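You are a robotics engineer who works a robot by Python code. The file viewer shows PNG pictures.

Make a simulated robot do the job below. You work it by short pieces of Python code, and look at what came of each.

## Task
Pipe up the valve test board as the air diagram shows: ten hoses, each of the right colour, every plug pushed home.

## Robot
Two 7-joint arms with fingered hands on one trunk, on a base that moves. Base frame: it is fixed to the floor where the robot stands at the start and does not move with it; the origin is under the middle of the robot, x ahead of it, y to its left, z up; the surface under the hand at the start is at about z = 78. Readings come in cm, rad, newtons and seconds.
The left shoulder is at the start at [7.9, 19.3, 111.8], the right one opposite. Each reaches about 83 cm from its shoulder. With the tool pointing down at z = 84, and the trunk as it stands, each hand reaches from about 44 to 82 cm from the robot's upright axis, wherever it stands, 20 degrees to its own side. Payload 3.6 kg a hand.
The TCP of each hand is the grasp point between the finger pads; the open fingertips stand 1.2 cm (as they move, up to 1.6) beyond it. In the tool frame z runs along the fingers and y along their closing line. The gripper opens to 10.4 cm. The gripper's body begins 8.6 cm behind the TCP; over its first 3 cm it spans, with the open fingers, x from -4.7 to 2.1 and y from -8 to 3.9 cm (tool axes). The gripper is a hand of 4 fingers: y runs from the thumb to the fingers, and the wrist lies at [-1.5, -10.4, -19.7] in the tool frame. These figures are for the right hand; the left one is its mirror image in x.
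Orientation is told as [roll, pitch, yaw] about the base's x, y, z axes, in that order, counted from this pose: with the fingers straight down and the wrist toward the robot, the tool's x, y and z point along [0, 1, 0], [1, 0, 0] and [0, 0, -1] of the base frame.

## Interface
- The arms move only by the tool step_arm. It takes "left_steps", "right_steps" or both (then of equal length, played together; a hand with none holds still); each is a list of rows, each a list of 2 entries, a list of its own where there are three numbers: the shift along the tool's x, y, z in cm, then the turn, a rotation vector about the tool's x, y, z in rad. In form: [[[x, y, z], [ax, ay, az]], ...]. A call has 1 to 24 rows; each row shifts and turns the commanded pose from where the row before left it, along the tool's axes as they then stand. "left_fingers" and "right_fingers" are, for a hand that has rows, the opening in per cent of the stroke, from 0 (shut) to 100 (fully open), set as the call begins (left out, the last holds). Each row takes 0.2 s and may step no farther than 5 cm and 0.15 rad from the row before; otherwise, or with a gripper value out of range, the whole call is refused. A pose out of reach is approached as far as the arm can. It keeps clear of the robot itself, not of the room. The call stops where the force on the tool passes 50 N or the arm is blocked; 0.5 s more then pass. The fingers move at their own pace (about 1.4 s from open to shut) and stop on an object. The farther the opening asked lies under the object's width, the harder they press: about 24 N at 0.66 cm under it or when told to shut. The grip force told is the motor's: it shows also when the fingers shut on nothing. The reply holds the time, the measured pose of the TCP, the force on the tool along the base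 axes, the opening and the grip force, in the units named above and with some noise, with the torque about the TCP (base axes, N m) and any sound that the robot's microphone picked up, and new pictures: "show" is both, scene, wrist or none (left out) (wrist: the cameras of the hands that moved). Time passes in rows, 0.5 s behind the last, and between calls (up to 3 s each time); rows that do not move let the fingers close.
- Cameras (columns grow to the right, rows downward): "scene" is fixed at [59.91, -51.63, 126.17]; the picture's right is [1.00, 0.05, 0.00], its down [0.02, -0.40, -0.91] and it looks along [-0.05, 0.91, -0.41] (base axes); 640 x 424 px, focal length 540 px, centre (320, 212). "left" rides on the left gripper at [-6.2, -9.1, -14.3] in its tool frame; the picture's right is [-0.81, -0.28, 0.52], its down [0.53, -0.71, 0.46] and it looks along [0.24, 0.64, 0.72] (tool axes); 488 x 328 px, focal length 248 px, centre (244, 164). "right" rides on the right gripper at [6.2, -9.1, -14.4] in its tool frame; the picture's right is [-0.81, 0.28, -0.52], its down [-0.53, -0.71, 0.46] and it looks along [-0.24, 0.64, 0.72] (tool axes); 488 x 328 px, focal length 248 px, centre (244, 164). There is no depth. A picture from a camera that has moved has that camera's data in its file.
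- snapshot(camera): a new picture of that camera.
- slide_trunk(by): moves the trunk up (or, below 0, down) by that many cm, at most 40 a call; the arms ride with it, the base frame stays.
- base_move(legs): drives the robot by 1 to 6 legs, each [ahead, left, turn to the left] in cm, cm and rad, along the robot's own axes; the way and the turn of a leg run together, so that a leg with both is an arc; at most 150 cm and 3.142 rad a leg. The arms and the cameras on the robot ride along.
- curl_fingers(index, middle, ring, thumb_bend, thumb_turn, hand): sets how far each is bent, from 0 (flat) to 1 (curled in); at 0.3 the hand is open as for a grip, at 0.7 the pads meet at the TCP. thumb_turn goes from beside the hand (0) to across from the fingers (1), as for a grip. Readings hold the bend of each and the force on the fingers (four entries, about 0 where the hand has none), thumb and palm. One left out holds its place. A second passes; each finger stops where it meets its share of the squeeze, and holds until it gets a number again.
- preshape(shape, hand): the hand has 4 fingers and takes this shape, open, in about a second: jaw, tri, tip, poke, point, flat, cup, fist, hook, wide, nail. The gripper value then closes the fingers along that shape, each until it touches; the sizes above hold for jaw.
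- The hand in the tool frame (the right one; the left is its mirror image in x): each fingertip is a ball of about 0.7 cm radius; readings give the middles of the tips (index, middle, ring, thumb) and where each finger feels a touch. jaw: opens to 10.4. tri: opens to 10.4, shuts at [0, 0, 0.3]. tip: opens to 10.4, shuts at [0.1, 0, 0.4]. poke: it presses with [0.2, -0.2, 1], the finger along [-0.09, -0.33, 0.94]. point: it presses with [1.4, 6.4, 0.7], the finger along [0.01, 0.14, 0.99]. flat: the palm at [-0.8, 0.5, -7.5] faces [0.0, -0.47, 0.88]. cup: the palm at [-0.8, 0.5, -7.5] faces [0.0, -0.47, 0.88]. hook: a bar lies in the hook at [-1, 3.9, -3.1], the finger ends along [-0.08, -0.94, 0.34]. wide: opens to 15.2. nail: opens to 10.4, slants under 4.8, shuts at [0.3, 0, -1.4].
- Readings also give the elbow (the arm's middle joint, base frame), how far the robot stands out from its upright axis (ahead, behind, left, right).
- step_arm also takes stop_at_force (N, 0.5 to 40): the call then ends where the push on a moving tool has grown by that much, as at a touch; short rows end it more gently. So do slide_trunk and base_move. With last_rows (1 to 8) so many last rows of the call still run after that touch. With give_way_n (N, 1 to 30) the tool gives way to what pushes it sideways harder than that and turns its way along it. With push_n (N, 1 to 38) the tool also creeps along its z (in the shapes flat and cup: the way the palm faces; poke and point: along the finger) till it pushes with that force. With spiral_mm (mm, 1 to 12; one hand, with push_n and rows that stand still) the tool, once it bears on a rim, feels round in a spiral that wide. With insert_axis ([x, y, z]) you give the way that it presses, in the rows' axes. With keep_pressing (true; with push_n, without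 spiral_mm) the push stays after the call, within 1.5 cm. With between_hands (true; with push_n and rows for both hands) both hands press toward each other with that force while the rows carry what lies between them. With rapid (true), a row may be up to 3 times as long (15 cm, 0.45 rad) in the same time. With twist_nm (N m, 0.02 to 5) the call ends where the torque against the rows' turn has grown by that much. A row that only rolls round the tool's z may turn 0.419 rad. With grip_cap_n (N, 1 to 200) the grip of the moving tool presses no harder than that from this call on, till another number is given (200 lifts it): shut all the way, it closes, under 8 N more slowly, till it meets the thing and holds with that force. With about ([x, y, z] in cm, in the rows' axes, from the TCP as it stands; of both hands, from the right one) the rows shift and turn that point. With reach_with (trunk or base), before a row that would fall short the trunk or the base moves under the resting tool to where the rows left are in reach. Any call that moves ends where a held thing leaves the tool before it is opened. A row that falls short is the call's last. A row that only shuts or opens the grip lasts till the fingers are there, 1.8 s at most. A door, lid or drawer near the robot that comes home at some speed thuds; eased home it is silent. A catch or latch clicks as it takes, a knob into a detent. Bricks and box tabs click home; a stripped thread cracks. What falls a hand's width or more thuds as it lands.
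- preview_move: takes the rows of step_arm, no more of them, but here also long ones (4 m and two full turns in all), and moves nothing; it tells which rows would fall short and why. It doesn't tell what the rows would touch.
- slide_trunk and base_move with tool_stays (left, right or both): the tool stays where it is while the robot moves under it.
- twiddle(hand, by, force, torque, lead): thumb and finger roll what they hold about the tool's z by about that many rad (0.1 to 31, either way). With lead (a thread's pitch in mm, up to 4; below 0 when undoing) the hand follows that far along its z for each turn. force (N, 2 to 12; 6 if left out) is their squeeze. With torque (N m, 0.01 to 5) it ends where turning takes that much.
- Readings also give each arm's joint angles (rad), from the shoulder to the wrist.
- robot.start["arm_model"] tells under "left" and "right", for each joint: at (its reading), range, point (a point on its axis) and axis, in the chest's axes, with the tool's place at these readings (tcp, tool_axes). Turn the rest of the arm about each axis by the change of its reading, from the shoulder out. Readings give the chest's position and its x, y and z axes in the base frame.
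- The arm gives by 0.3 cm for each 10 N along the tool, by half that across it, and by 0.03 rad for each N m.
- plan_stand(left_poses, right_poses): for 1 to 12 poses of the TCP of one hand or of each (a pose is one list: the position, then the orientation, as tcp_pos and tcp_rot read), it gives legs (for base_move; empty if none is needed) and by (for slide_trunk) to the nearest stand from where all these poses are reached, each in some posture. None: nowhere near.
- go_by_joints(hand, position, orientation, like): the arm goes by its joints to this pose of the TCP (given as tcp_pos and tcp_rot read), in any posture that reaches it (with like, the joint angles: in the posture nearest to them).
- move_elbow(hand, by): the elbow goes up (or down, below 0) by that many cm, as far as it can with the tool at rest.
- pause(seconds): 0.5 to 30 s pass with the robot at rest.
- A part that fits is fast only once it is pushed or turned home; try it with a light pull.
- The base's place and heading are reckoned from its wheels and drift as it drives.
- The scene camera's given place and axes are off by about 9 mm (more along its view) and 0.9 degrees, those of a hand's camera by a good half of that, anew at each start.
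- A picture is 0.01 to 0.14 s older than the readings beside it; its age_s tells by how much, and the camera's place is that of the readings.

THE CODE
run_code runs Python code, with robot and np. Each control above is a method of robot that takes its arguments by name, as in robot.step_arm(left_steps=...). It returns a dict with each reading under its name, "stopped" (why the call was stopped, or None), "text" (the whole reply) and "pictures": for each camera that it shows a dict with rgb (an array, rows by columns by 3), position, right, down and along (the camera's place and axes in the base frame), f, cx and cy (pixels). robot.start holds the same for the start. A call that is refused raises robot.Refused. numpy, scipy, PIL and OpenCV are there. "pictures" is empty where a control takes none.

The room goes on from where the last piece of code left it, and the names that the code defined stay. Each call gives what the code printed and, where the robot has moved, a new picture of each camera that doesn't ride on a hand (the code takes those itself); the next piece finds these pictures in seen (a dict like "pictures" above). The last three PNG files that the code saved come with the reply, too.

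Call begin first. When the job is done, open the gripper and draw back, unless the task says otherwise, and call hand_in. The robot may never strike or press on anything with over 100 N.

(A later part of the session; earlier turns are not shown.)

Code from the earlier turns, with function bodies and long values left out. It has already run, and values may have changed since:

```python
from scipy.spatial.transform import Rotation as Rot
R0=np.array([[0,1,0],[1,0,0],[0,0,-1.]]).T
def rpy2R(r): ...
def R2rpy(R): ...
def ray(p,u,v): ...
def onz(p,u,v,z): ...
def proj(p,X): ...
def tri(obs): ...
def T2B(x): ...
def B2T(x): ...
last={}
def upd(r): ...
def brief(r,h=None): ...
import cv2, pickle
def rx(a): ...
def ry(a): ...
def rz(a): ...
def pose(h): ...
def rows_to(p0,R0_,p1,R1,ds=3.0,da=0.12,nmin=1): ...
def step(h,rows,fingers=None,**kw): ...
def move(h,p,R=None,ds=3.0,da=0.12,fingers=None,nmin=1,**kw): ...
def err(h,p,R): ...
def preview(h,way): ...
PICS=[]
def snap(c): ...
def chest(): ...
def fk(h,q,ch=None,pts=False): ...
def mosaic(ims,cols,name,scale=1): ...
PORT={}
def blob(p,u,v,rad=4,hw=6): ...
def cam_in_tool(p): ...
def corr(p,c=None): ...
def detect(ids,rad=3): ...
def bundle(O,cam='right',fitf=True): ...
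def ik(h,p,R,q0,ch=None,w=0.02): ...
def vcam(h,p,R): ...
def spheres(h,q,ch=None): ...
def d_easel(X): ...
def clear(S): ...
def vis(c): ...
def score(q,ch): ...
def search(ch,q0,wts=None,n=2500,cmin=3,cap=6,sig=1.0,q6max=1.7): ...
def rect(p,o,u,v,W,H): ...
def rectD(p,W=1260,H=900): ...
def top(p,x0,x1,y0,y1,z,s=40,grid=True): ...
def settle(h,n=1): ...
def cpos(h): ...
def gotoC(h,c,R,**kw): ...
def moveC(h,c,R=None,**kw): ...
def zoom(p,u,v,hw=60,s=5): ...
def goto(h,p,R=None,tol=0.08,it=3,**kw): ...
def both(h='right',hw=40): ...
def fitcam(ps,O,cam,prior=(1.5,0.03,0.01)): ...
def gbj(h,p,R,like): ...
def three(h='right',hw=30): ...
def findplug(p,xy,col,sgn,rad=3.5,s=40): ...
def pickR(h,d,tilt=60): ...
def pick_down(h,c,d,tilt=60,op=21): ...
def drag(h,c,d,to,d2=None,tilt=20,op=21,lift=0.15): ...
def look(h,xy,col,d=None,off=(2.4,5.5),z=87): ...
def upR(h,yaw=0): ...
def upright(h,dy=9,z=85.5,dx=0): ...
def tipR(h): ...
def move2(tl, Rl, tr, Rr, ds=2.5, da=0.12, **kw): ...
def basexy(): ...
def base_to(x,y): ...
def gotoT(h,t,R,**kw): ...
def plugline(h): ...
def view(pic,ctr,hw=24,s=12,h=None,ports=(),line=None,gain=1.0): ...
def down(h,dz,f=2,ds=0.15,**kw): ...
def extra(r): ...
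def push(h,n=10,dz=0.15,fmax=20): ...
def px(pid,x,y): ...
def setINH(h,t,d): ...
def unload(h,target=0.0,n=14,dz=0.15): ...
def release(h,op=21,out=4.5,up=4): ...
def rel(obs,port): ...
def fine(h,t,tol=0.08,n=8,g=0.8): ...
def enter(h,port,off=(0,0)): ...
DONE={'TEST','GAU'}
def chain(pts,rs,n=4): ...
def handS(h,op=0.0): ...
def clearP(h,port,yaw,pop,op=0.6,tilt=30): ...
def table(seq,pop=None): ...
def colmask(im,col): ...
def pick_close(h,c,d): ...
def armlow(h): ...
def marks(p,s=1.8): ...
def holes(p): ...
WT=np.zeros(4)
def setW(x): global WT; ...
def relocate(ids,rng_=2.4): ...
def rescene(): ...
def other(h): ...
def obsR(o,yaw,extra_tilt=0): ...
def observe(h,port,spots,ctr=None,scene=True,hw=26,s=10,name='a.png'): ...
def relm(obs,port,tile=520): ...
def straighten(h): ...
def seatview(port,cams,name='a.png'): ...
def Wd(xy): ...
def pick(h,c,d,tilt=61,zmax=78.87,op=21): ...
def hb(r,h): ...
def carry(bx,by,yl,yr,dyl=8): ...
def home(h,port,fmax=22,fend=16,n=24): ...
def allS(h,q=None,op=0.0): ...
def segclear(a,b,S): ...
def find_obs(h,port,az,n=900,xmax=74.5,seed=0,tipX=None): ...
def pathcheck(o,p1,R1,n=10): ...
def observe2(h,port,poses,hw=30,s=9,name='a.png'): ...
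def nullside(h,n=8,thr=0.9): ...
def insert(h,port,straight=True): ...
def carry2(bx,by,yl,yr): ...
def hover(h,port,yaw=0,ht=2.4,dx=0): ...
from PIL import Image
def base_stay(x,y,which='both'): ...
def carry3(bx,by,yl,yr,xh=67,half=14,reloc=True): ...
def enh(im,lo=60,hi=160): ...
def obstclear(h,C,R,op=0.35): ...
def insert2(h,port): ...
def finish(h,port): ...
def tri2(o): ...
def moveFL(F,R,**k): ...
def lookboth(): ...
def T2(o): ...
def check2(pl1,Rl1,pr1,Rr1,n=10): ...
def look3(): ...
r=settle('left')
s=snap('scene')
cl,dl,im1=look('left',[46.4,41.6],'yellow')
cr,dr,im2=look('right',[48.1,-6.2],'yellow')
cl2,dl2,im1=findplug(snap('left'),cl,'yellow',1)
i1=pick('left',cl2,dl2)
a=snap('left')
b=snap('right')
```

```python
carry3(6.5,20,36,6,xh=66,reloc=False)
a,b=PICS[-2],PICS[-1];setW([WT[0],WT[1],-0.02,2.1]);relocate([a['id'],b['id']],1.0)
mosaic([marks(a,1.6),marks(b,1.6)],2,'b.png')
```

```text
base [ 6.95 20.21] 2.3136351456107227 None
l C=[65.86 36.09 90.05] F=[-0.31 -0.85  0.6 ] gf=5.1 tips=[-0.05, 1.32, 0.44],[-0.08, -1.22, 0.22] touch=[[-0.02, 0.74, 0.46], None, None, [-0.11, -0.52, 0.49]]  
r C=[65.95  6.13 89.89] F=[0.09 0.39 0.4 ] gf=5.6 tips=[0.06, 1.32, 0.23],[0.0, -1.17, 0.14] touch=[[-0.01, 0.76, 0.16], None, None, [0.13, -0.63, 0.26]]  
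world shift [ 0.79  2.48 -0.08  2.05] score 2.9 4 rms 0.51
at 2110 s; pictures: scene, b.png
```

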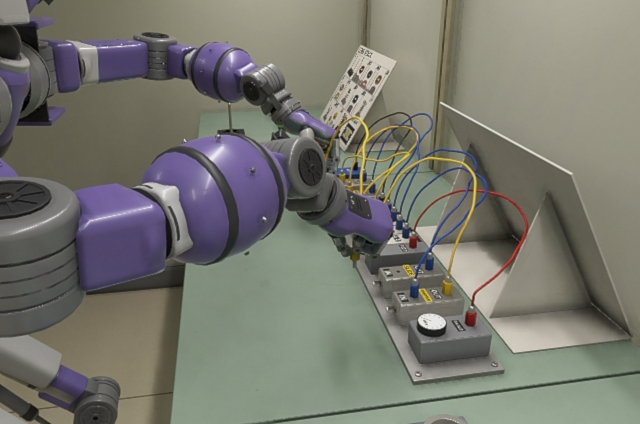

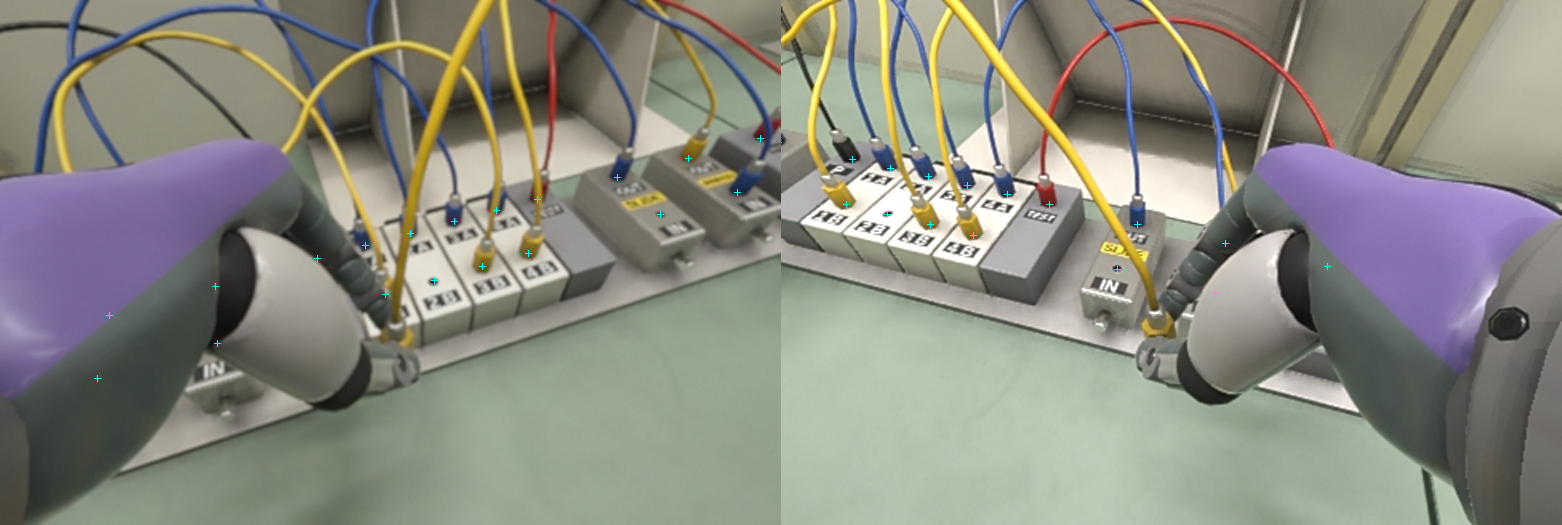

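```python
rescene();P_=PORT['SLI']
r=move2([67,35,90],upR('left'),[67,P_[1]-1,90],upR('right',-20),ds=1.5);hb(r,'right')
hover('right','SLI',yaw=-42,ht=1.5)
ims=observe('right','SLI',[(-8,17,88,15,12),(-11,14,87,-22,12)],hw=30,s=9)
print([p['id'] for p in PICS[-3:]]);hb(last,'left')
```

```text
r C=[66.76 10.75 89.98] F=[ 0.46  0.2  -0.1 ] gf=5.1 tips=[0.08, 1.16, 0.3],[0.0, -1.17, 0.14] touch=[[-0.06, 0.69, 0.29], None, None, [0.15, -0.63, 0.31]]  
r C=[74.43 11.41 86.92] F=[ 0.05  0.19 -0.6 ] gf=5.1 tips=[0.08, 1.16, 0.3],[0.0, -1.17, 0.14] touch=[[-0.03, 0.74, 0.28], None, None, [0.05, -0.62, 0.4]]  
tile 540 pred [-0.03 -0.18  1.57]
[471, 472, 473]
l C=[63.36 25.96 86.85] F=[-0.15  0.24  0.  ] gf=5.1 tips=[-0.1, 1.23, 0.45],[0.05, -1.06, 0.34] touch=[[-0.01, 0.89, 0.44], None, None, [-0.08, -0.5, 0.4]]
at 2123 s; pictures: scene, a.png
```

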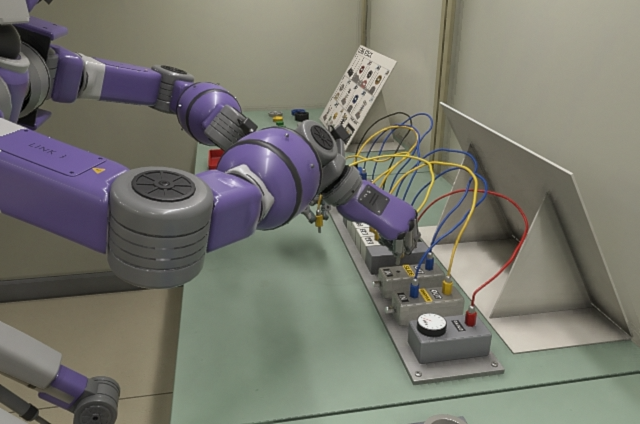

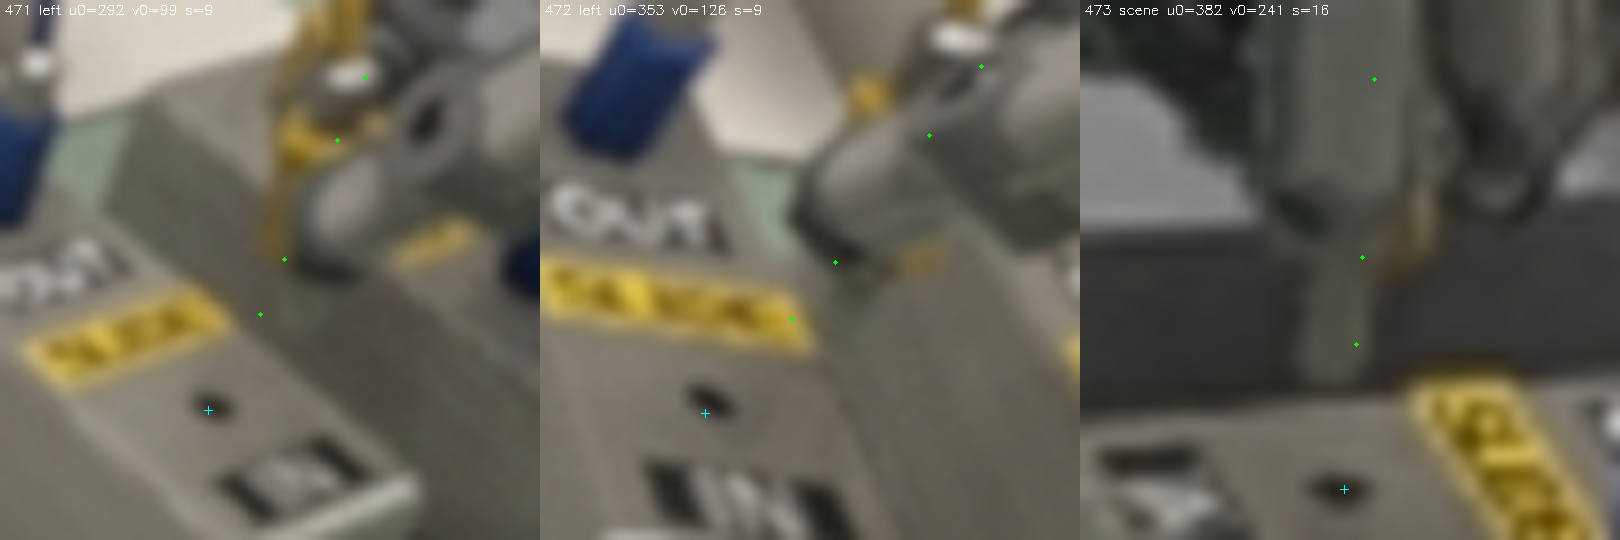

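```python
t,d=relm({471:((213,407),(300,318),(350,74)),472:((710,402),(838,312),(962,38)),473:((1340,490),(1333,360),(1343,270))},'SLI',540)
setINH('right',t,d)
R=straighten('right');print(np.degrees(R2rpy(R)))
r=gotoT('right',P_+[0,0,1.3],R,tol=.15,it=1);hb(r,'right')
ims=observe('right','SLI',[(-11,14,87,-22,12),(-8,17,88,15,12)],hw=30,s=9)
print([p['id'] for p in PICS[-3:]]);hb(last,'left')
mosaic([enh(i,50,150) for i in ims],3,'b.png')
```

```text
tip-port [-0.31 -0.54  1.88] [array([-0.2, -0.7]), array([-0.1,  1.3]), array([ 0.2, -0.3])] dir [-0.1  -0.16 -0.98]
INH right (array([-1.59,  0.04,  2.55]), array([-0.63,  0.03,  0.78]))
[ 39.04   1.64 -41.82]
r C=[74.54 11.41 86.63] F=[-0.08  0.95  0.2 ] gf=5.2 tips=[0.13, 1.24, 0.45],[0.07, -1.16, 0.21] touch=[[-0.03, 0.77, 0.25], None, None, [0.13, -0.66, 0.4]]  
tile 540 pred [ 0.06 -0.13  1.33]
[474, 475, 476]
l C=[66.72 28.81 88.14] F=[-0.19  0.05  0.  ] gf=4.7 tips=[-0.05, 1.19, 0.38],[-0.12, -1.12, 0.31] touch=[[0.05, 0.79, 0.44], None, None, [-0.1, -0.49, 0.37]]
at 2128 s; pictures: scene, a.png, b.png
```

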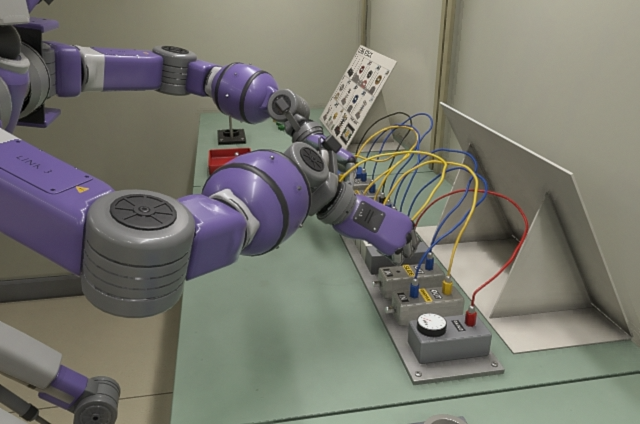

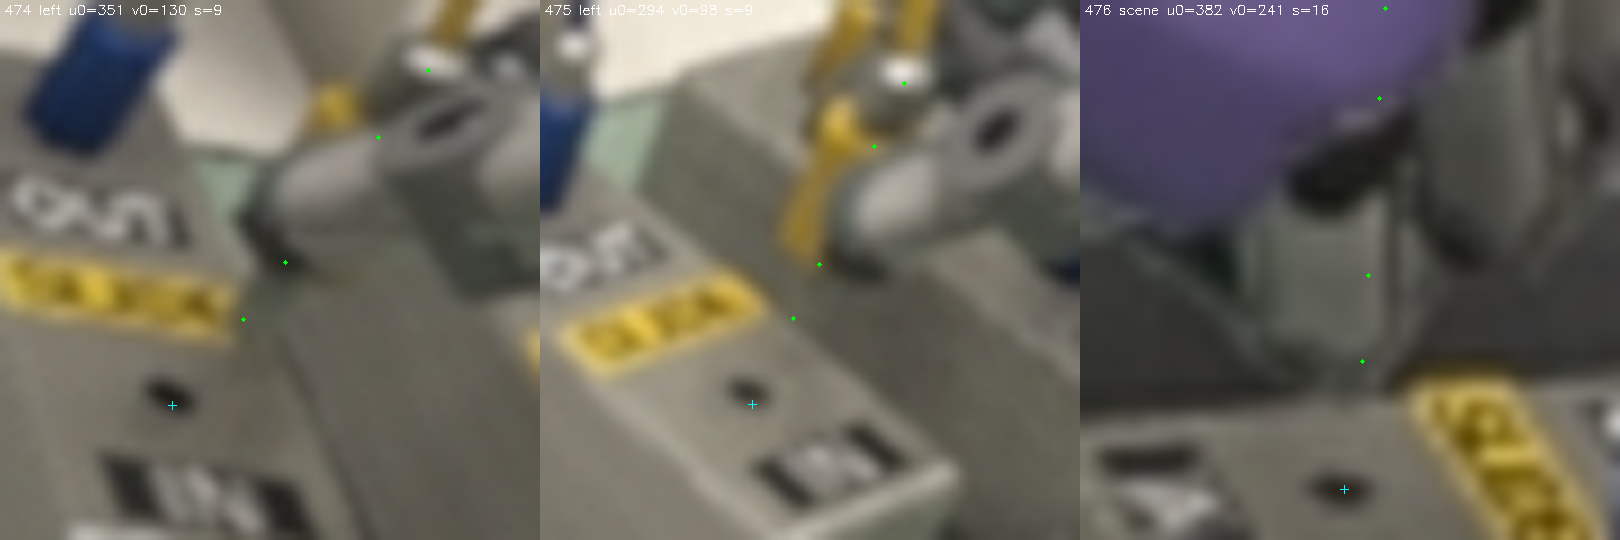

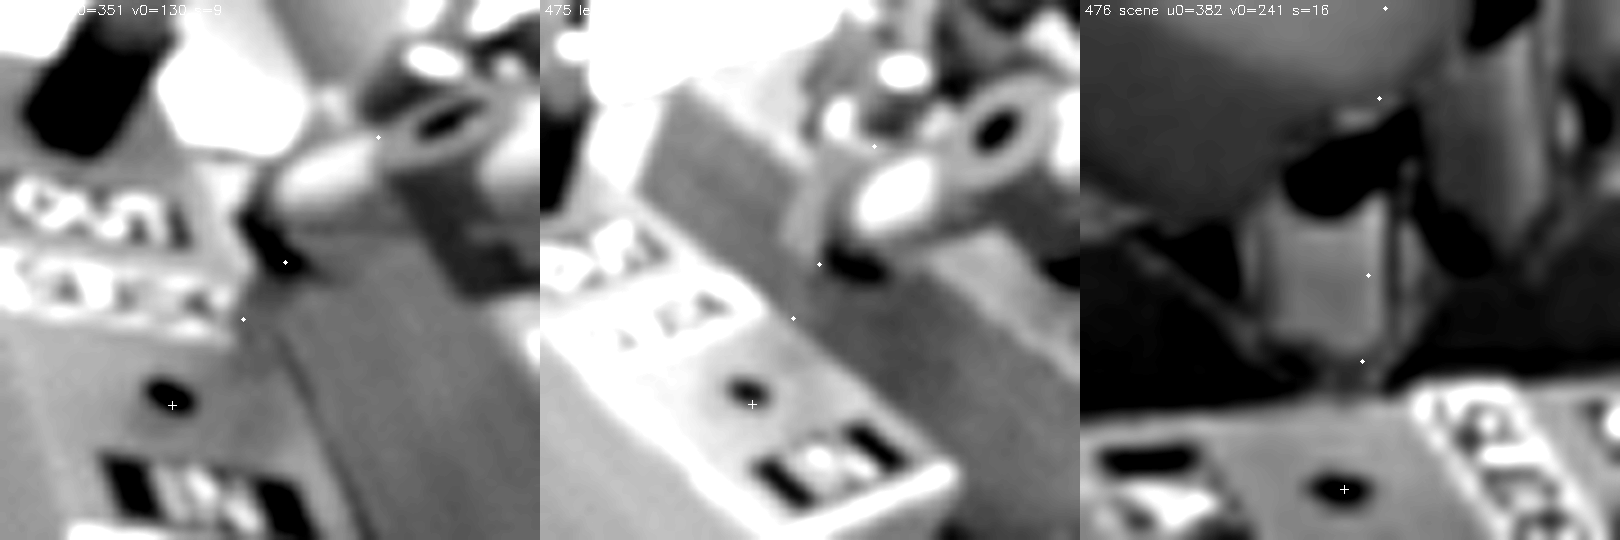

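```python
fine('right',P_+[0.1,0.7,1.3]);
ims=observe('right','SLI',[(-8,17,88,15,12),(-11,14,87,-22,12)],hw=30,s=9)
print([p['id'] for p in PICS[-3:]]);hb(last,'left')
```

```text
fine 2 [-0.01  0.01  0.01]
tile 540 pred [0.11 0.72 1.26]
[477, 478, 479]
l C=[63.69 25.73 87.  ] F=[ 0.09  0.8  -0.1 ] gf=5.0 tips=[-0.09, 1.22, 0.36],[-0.04, -0.99, 0.33] touch=[[0.03, 0.77, 0.37], None, None, [-0.15, -0.56, 0.41]]
at 2132 s; pictures: scene, a.png
```

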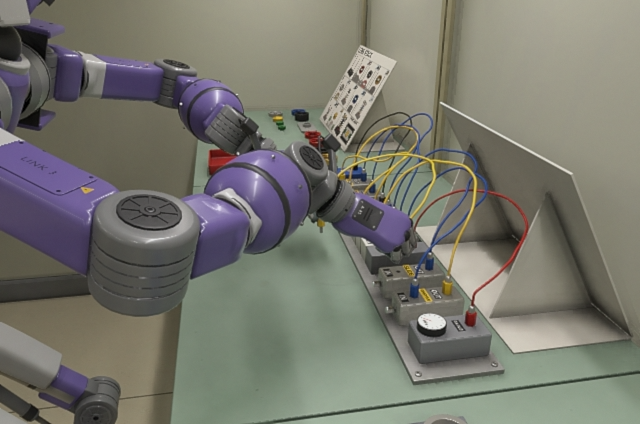

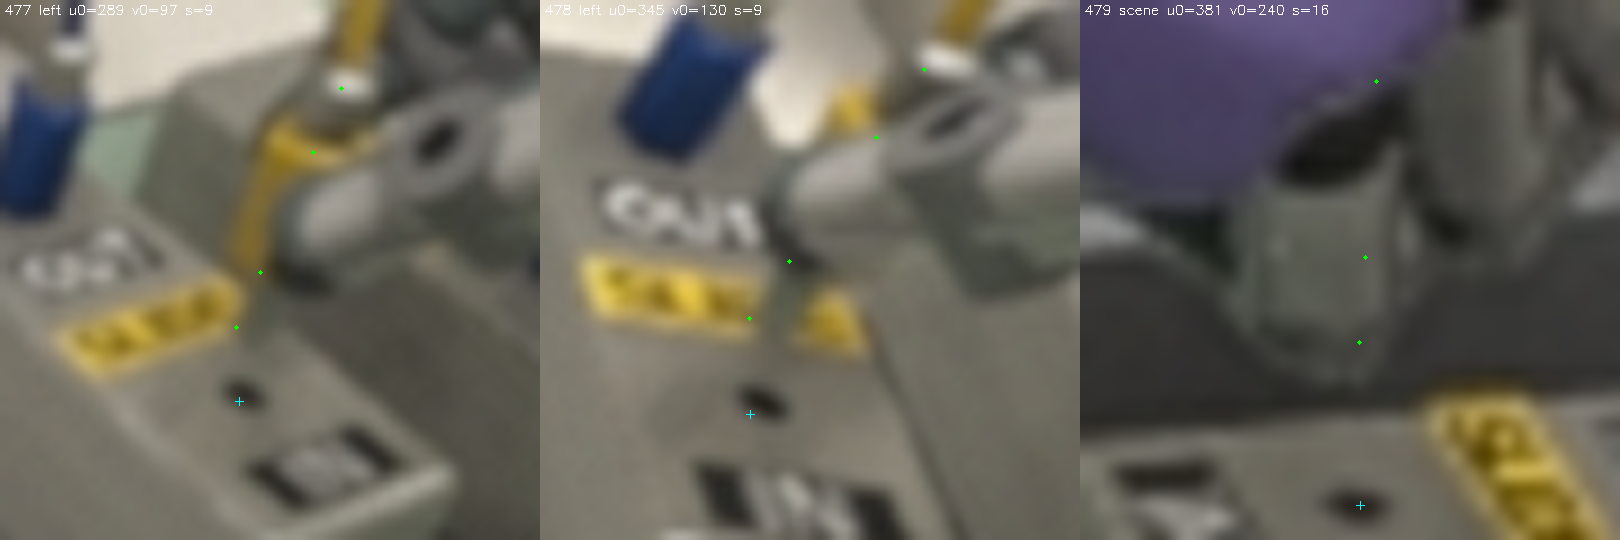

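```python
t,d=relm({477:((243,394),(252,328),(349,84)),478:((763,403),(773,328),(948,60))},'SLI',540)
setINH('right',t,plugline('right')[1])
r=moveC('left',[66.5,29,88],obsR('left',15,12))
fine('right',P_+[0,0,0.6])
ok=insert2('right','SLI');print(ok)
a=snap('left');s=snap('scene')
mosaic([view(a,P_+[0,0,1.5],30,9),view(s,P_+[0,0,1.5],18,15)],2,'a.png')
```

```text
tip-port [-0.05  0.54  1.38] [array([-0.1,  0.4]), array([ 0.3, -0.4])] dir [-0.02 -0.02 -1.  ]
INH right (array([-1.85,  0.04,  2.48]), array([-0.63,  0.03,  0.78]))
fine 2 [-0.03  0.05  0.04]
fine 1 [-0.06 -0.04  0.01]
r C=[74.58 11.69 84.92] F=[ 0.42 -0.82  0.4 ] gf=6.5 tips=[0.13, 1.24, 0.45],[0.05, -1.06, 0.34] touch=[[-0.04, 0.85, 0.33], None, None, [0.12, -0.6, 0.37]] stopped in row 7 (right hand): the force on the tool changed by as muc 
tip [-0.06 -0.06 -0.46]
-0.56:2 -0.68:3 -0.67:4 -0.83:4 -0.86:7 -0.79:8 -0.83:9 -1.12:12 -1.19:13 -1.54:10['heard: snap'] -1.56:12 -1.58:13 -1.64:17
end [-0.09 -0.06 -1.64] [-2.12 -1.14 16.7 ] [24.3, 0.0, 0.1, 0.1, 25.9, 0.1] [[0.14, 0.68, 0.26], None, None, [0.06, -0.71, 0.32]]
unloaded [74.52 11.68 83.91] [ 1.69  1.03 -0.5 ] 23.7 []
unloaded [74.48 11.66 84.13] [-0.68  2.32 -3.4 ] 24.3 []
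True
at 2155 s; pictures: scene, a.png
```

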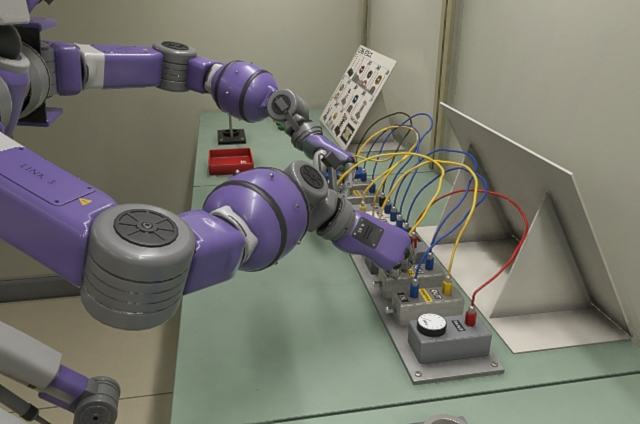

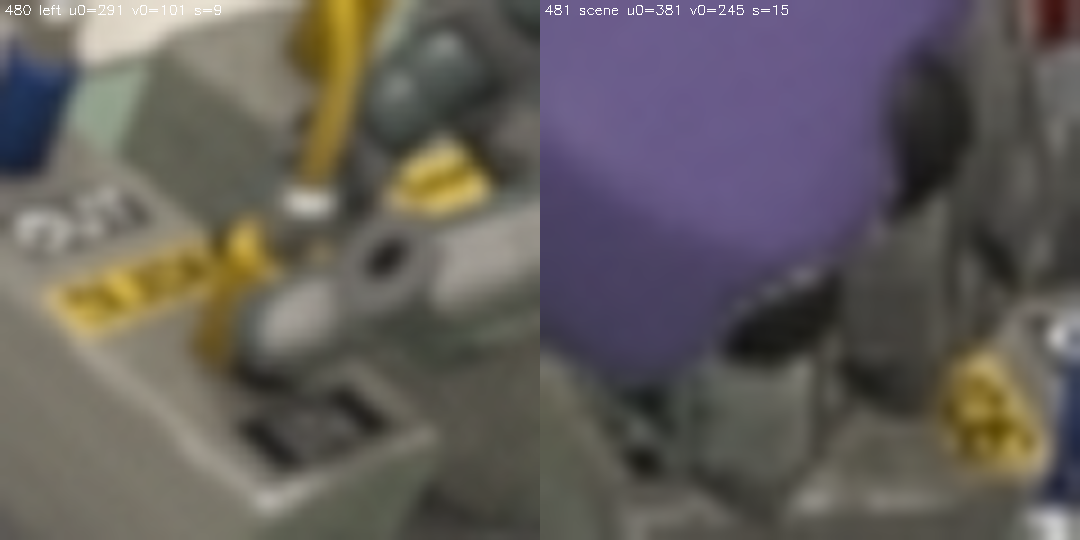

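```python
release('right',op=19,out=4.5,up=4.5)
r=moveC('right',[62,4,90],rz(-20)@rx(20)@R0,ds=1.5,stop_at_force=5);hb(r,'right');hb(r,'left')
r=moveC('right',[57,2,90],R0)
P_=PORT['B2']
r=moveC('left',[66,30,90.5],upR('left',50),ds=1.2,da=0.08);hb(r,'left')
r=moveC('left',[68,P_[1],90],upR('left',93),ds=1.2,da=0.08);hb(r,'left');print(last['left_joint angles'])
a=snap('left');mosaic([marks(a,1.6)],1,'a.png')
```

```text
r C=[71.61  8.32 88.74] F=[-0.63  0.36 -0.9 ] gf=0.1 tips=[0.07, 1.66, 0.42],[-0.1, -1.79, 0.17] touch=None  
r C=[62.12  3.91 89.98] F=[-0.88  0.62 -0.1 ] gf=0.0 tips=[0.07, 1.66, 0.42],[-0.1, -1.79, 0.17] touch=None  
l C=[66.4  28.94 87.96] F=[-0.27  0.58  0.1 ] gf=5.4 tips=[-0.07, 1.19, 0.41],[0.06, -1.18, 0.29] touch=[[-0.1, 0.63, 0.36], None, None, [-0.07, -0.64, 0.29]]  
l C=[66.16 29.95 90.45] F=[ 0.12 -0.34 -0.8 ] gf=5.5 tips=[-0.07, 1.19, 0.41],[0.06, -1.18, 0.29] touch=[[-0.02, 0.67, 0.45], None, None, [-0.07, -0.56, 0.32]]  
l C=[67.97 31.04 90.14] F=[-0.18  0.97 -0.7 ] gf=5.3 tips=[-0.07, 1.19, 0.41],[0.06, -1.18, 0.29] touch=[[-0.04, 0.69, 0.52], None, None, [0.05, -0.62, 0.26]]  
[2.136, 0.251, -1.737, 1.508, 0.977, -1.915, 2.95]
at 2173 s; pictures: scene, a.png
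```

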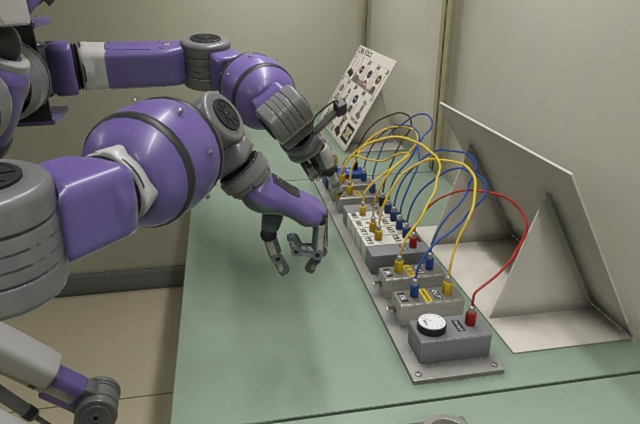

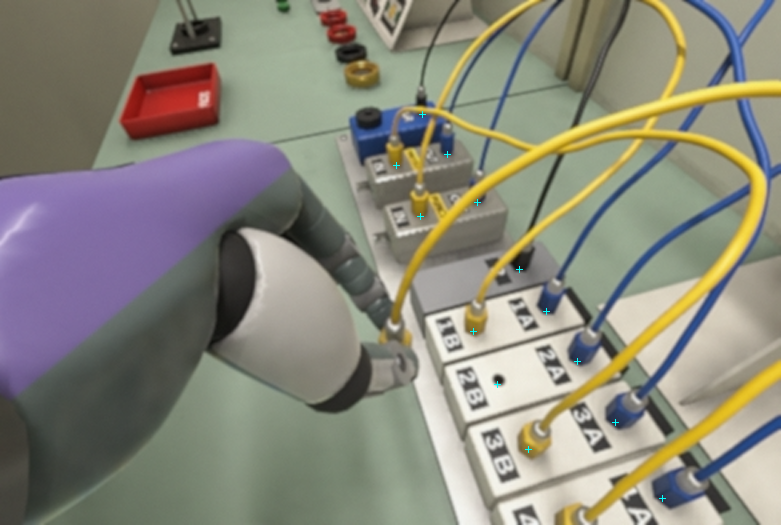

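```python
hover('left','B2',yaw=-94,dx=-1.5,ht=2)
O2=find_obs('left','B2',70)
OA=(np.array([56,P_[1]-14,86.]),rx(35)@R0)
observe2('left','B2',[OA,O2[:2]])
print([p['id'] for p in PICS[-3:]])
```

```text
l C=[72.14 30.91 87.4 ] F=[ 0.07 -0.12  0.3 ] gf=5.2 tips=[-0.07, 1.19, 0.41],[0.06, -1.18, 0.29] touch=[[-0.01, 0.76, 0.45], None, None, [-0.02, -0.61, 0.31]]  
obs -4.0 pen 0.0 dist 23.7 az 69 el 25 tcp [64.6  17.57 83.15] rpy [  7. -18.  -8.] cl 3.0
path [6.6 5.3 0. ]
path [2.8 2.  0. ]
pred [-1.58 -0.11  1.98]
[483, 484, 485]
at 2190 s; pictures: scene, a.png
```

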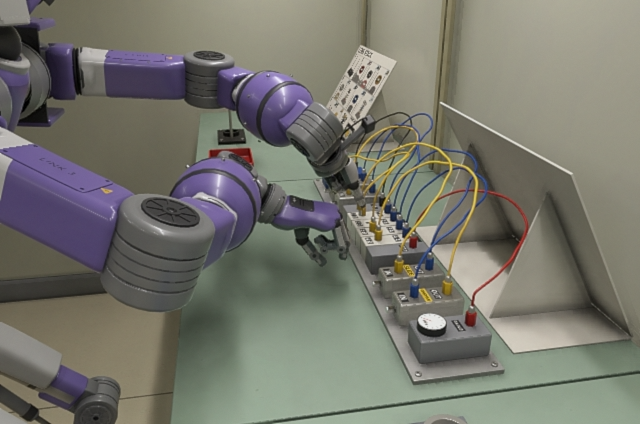

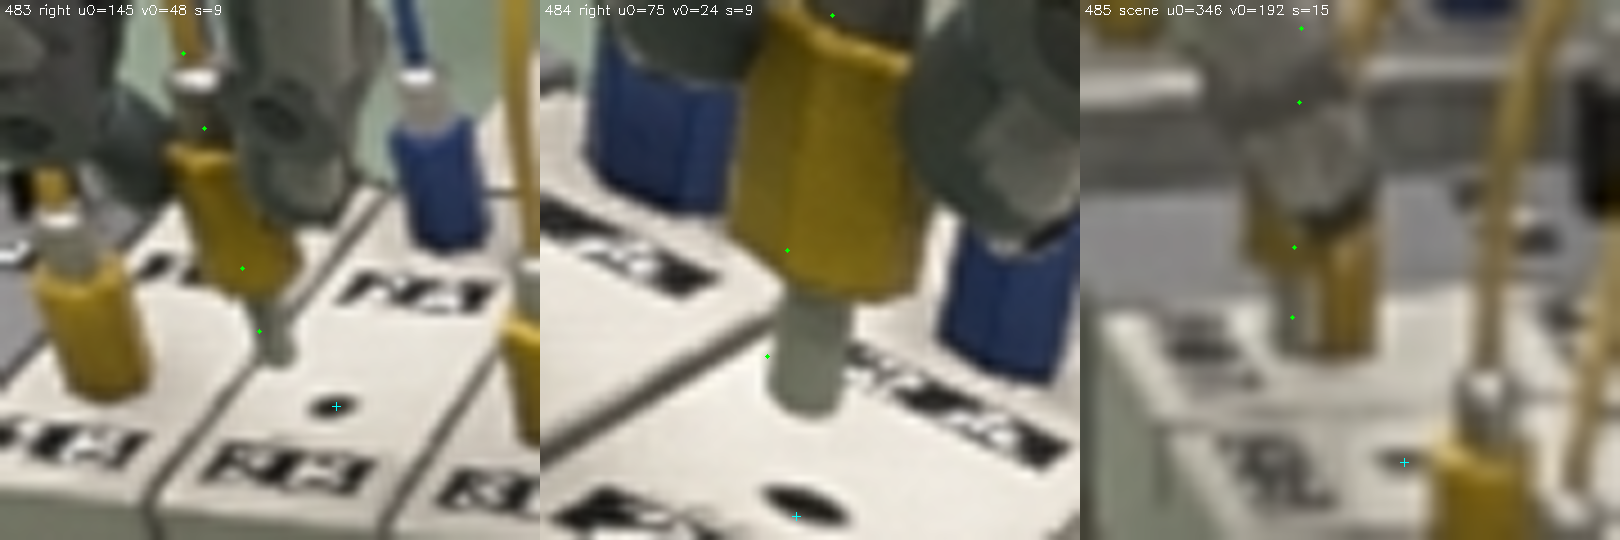

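```python
t,d=relm({483:((333,407),(277,350),(195,75)),484:((805,505),(805,385),(845,35)),485:((1404,461),(1294,336),None)},'B2',540)
d=np.r_[d[:2]*0.5,-1];d/=np.linalg.norm(d)
setINH('left',t,d)
r=moveC('right',cpos('right')+[-1.5,-2,0.3])
R=straighten('left');print(np.degrees(R2rpy(R)))
r=gotoT('left',P_+[0,0,0.9],R,tol=.15,it=1);fine('left',P_+[0,0,0.6]);hb(r,'left')
O2=find_obs('left','B2',70)
observe2('left','B2',[O2[:2],OA])
print([p['id'] for p in PICS[-3:]])
```

```text
tip-port [-1.62 -0.39  2.  ] [array([ 0.1, -0.2]), array([-0.2, -0.3]), array([-0.1,  0.2])] dir [-0.07 -0.08 -0.99]
INH left (array([ 1.37, -0.29,  2.99]), array([ 0.51, -0.04,  0.86]))
[-30.89  -2.33  94.2 ]
fine 0 [0.06 0.03 0.25]
l C=[73.72 31.23 86.45] F=[-0.39  0.09 -0.1 ] gf=5.0 tips=[-0.07, 1.19, 0.41],[0.06, -1.18, 0.29] touch=[[-0.02, 0.71, 0.41], None, None, [-0.12, -0.57, 0.29]]  
obs -3.9 pen 0.0 dist 25.1 az 71 el 27 tcp [65.25 16.92 83.84] rpy [ 12. -22. -18.] cl 2.5
path [2.5 2.3 0. ]
path [2.5 2.8 0. ]
pred [0.06 0.03 0.88]
[486, 487, 488]
at 2199 s; pictures: scene, a.png
```

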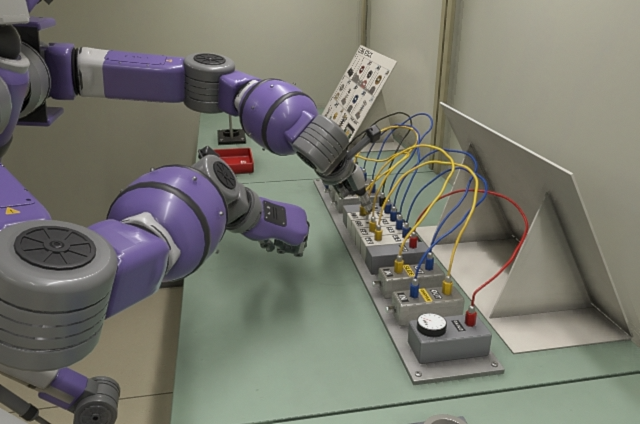

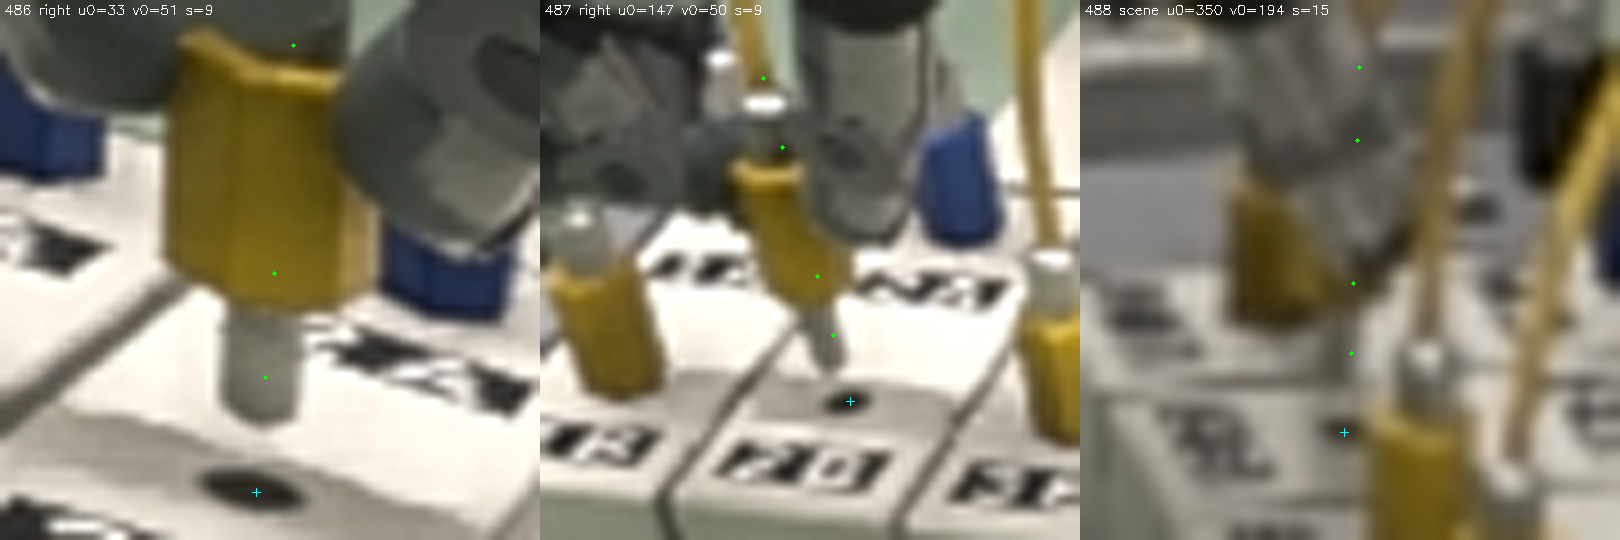

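```python
t,d=relm({486:((252,490),(259,395),(272,60)),487:((847,402),(829,357),(763,102)),488:((1344,431),(1338,366),None)},'B2',540)
setINH('left',t,plugline('left')[1])
ok=insert2('left','B2');print(ok)
a=snap('right');s=snap('scene')
mosaic([view(a,P_+[0,0,1.5],30,9),view(s,P_+[0,0,1.5],18,15)],2,'a.png')
```

```text
tip-port [-0.13 -0.01  0.94] [array([-0.3,  0.7]), array([ 0.1, -0.5]), array([-0.1,  0. ])] dir [-0.09 -0.06 -0.99]
INH left (array([ 1.61, -0.33,  3.03]), array([ 0.51, -0.04,  0.86]))
fine 2 [-0.04 -0.03  0.01]
l C=[73.79 31.29 85.39] F=[0.6  1.19 0.3 ] gf=6.7 tips=[-0.07, 1.19, 0.41],[-0.05, -1.17, 0.26] touch=[[-0.13, 0.7, 0.42], None, None, [-0.06, -0.62, 0.31]] stopped in row 7 (left hand): the force on the tool changed by as much 
tip [-0.06  0.05 -0.37]
-0.39:2 -0.58:4 -0.68:2 -0.87:3 -1.07:7 -1.01:8 -0.97:11 -1.18:12 -1.37:15 -1.62:12['heard: snap'] -1.66:15 -1.72:16
end [-0.02 -0.12 -1.72] [-0.53 -0.9  16.2 ] [24.7, 0.0, 0.0, 0.0, 25.5, 0.0] [[-0.13, 0.73, 0.35], None, None, [-0.05, -0.62, 0.32]]
unloaded [73.9  31.23 84.33] [-0.21 -1.29  0.1 ] 11.0 []
unloaded [73.85 31.17 84.37] [ 0.59 -0.55 -5.1 ] 23.8 []
True
at 2219 s; pictures: scene, a.png
```

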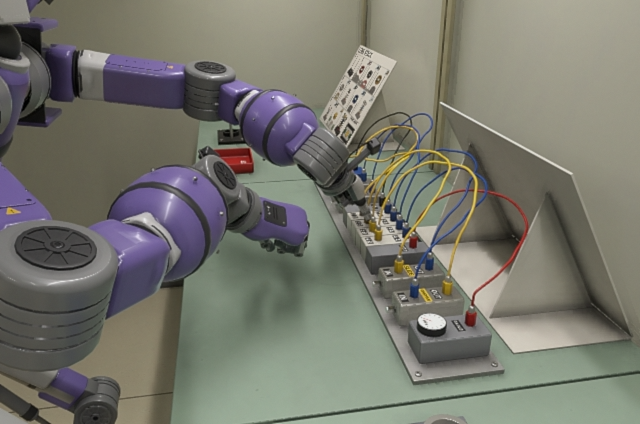

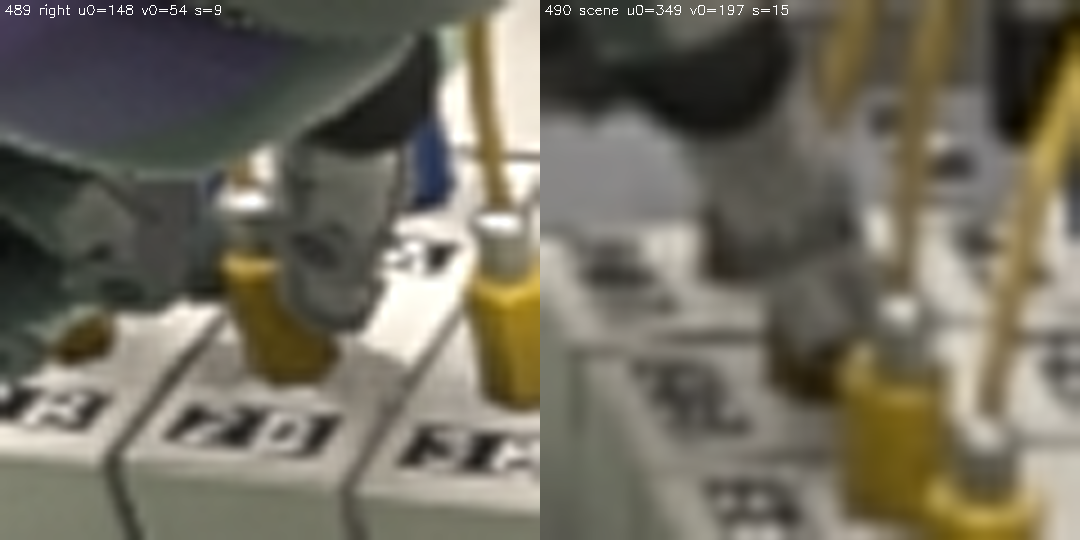

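```python
r=moveC('right',[53,4,89],R0)
release('left',op=17,out=5)
r=moveC('left',[63,33,92],rz(60)@rx(-25)@R0,ds=1.5,stop_at_force=5);hb(r,'left')
r=moveC('left',[54,58,92],R0);r=settle('left')
s=snap('scene');Image.fromarray(cv2.resize(s['rgb'][80:400,280:560],None,fx=3,fy=3,interpolation=cv2.INTER_CUBIC)).save('s.png')
Rv=rz(-18)@Rot.from_euler('y',-22,degrees=True).as_matrix()@rx(14)@R0
V=[]
for y in (-9,6,19):
    p=np.array([64,y,84.]);c=pathcheck('right',p,Rv);print(np.round(c,1))
    if c[0]<2 or c[1]<0.5 or c[2]>.1: continue
    r=move('right',p,Rv,ds=2,stop_at_force=5);r=settle('right',2);V.append(snap('right'))
mosaic([cv2.resize(v['rgb'][:200,:300],None,fx=2.6,fy=2.6,interpolation=cv2.INTER_CUBIC) for v in V+V[:1]][:4],2,'a.png')
```

```text
l C=[68.9  30.55 88.47] F=[-0.03  0.73  0.2 ] gf=0.0 tips=[0.03, 1.66, 0.43],[0.06, -1.69, 0.39] touch=None  
l C=[63.03 32.83 92.06] F=[-0.24 -0.15  0.  ] gf=0.0 tips=[0.03, 1.66, 0.43],[0.06, -1.69, 0.39] touch=None  
[39.   2.8  0. ]
[37.2  2.8  0. ]
[25.4  2.7  0. ]
at 2253 s; pictures: scene, s.png, a.png
```

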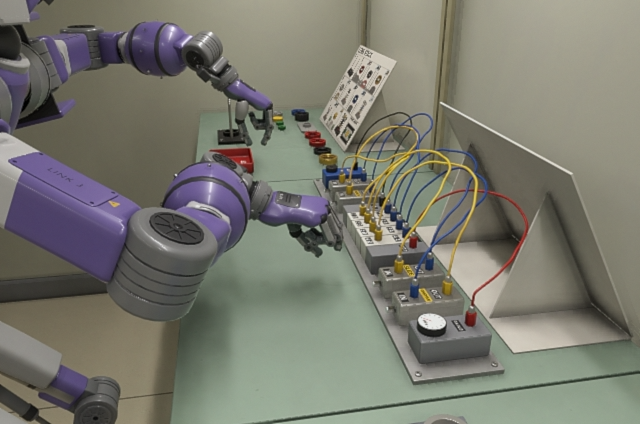

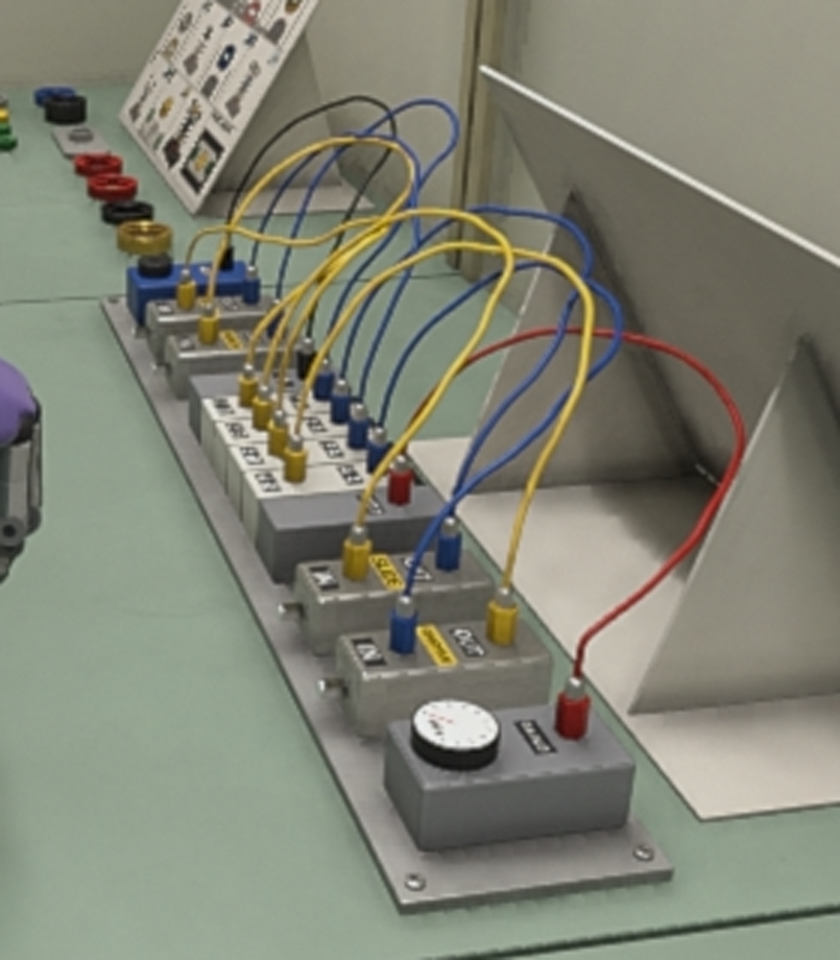

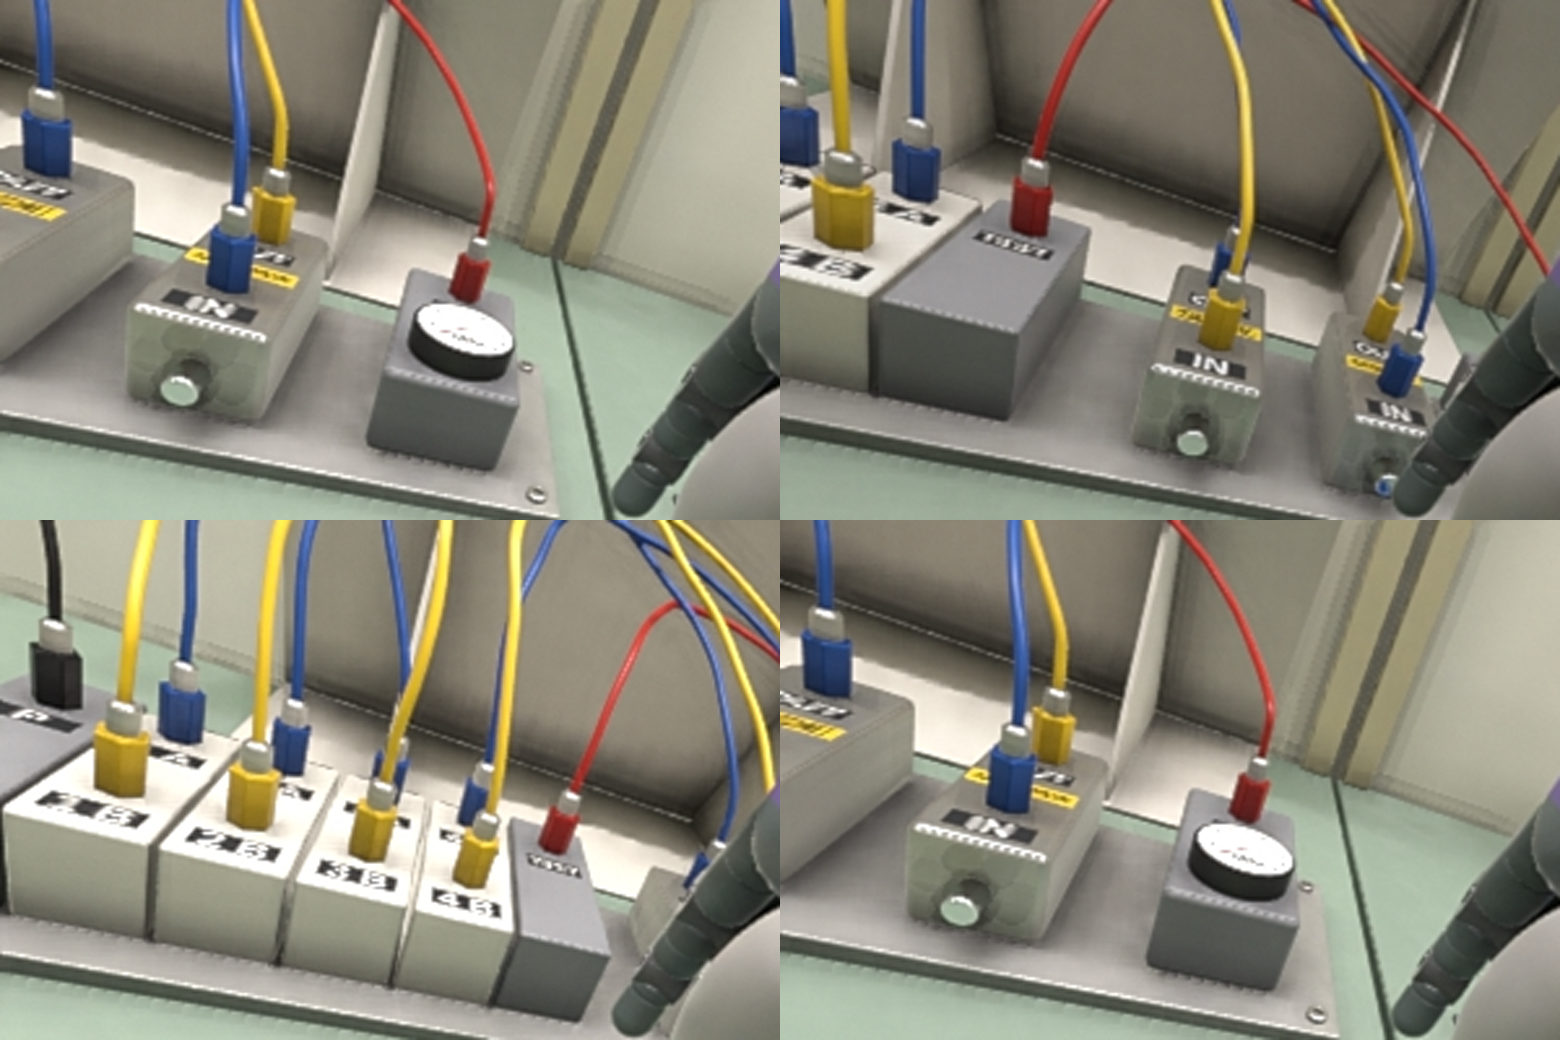

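```python
r=move('right',np.array([55,2,90.]),R0,ds=2)
Rl=rz(18)@Rot.from_euler('y',-22,degrees=True).as_matrix()@rx(-14)@R0
V=[]
for y in (66,54):
    p=np.array([62,y,85.]);c=pathcheck('left',p,Rl);print(np.round(c,1))
    if c[0]<2 or c[1]<0.5 or c[2]>.1: continue
    r=move('left',p,Rl,ds=2,stop_at_force=5);r=settle('left',2);V.append(snap('left'))
r=moveC('left',[54,48,92],R0)
if V: mosaic([cv2.resize(v['rgb'][:200,188:],None,fx=2.6,fy=2.6,interpolation=cv2.INTER_CUBIC) for v in V],len(V),'a.png')
for p in PICS[:60]:
    q=corr(p)
    if p['cam']!='scene' and q['position'][2]>108: print(p['id'],p['cam'],q['position'].round(0),q['along'].round(2))
```

```text
[39.1  3.8  0. ]
[36.3  3.3  0. ]
4 right [ 55.  -8. 108.] [ 0.64  0.14 -0.75]
10 left [ 19.  84. 119.] [ 0.25 -0.65 -0.72]
11 left [ 13.  82. 113.] [ 0.45 -0.49 -0.75]
13 right [ 92.  13. 130.] [ 0.03  0.16 -0.99]
14 right [ 92.  10. 130.] [ 0.02  0.15 -0.99]
15 right [ 92.   4. 129.] [ 0.03  0.15 -0.99]
16 right [ 92.  11. 131.] [-0.05  0.04 -1.  ]
17 right [ 92.  10. 130.] [-0.06  0.03 -1.  ]
18 right [ 92.  10. 130.] [-0.06  0.03 -1.  ]
19 right [ 92.  12. 131.] [-0.07  0.04 -1.  ]
20 right [ 92.  12. 130.] [-0.08  0.04 -1.  ]
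21 right [ 91.  11. 130.] [-0.02  0.03 -1.  ]
22 right [ 92.  12. 131.] [-0.07  0.01 -1.  ]
23 right [ 92.  12. 130.] [-0.06  0.05 -1.  ]
24 right [ 92.  10. 130.] [-0.06  0.03 -1.  ]
25 right [ 92.  10. 130.] [-0.06  0.03 -1.  ]
26 right [ 92.  12. 131.] [-0.06  0.04 -1.  ]
27 right [ 92.  11. 130.] [-0.06  0.04 -1.  ]
33 right [ 43.  -6. 112.] [ 0.64 -0.25 -0.73]
35 right [ 43.  -6. 112.] [ 0.64 -0.25 -0.73]
37 right [ 43.  -6. 112.] [ 0.64 -0.25 -0.73]
49 left [ 51.  60. 112.] [ 0.65  0.25 -0.72]
at 2269 s; pictures: scene, a.png
```

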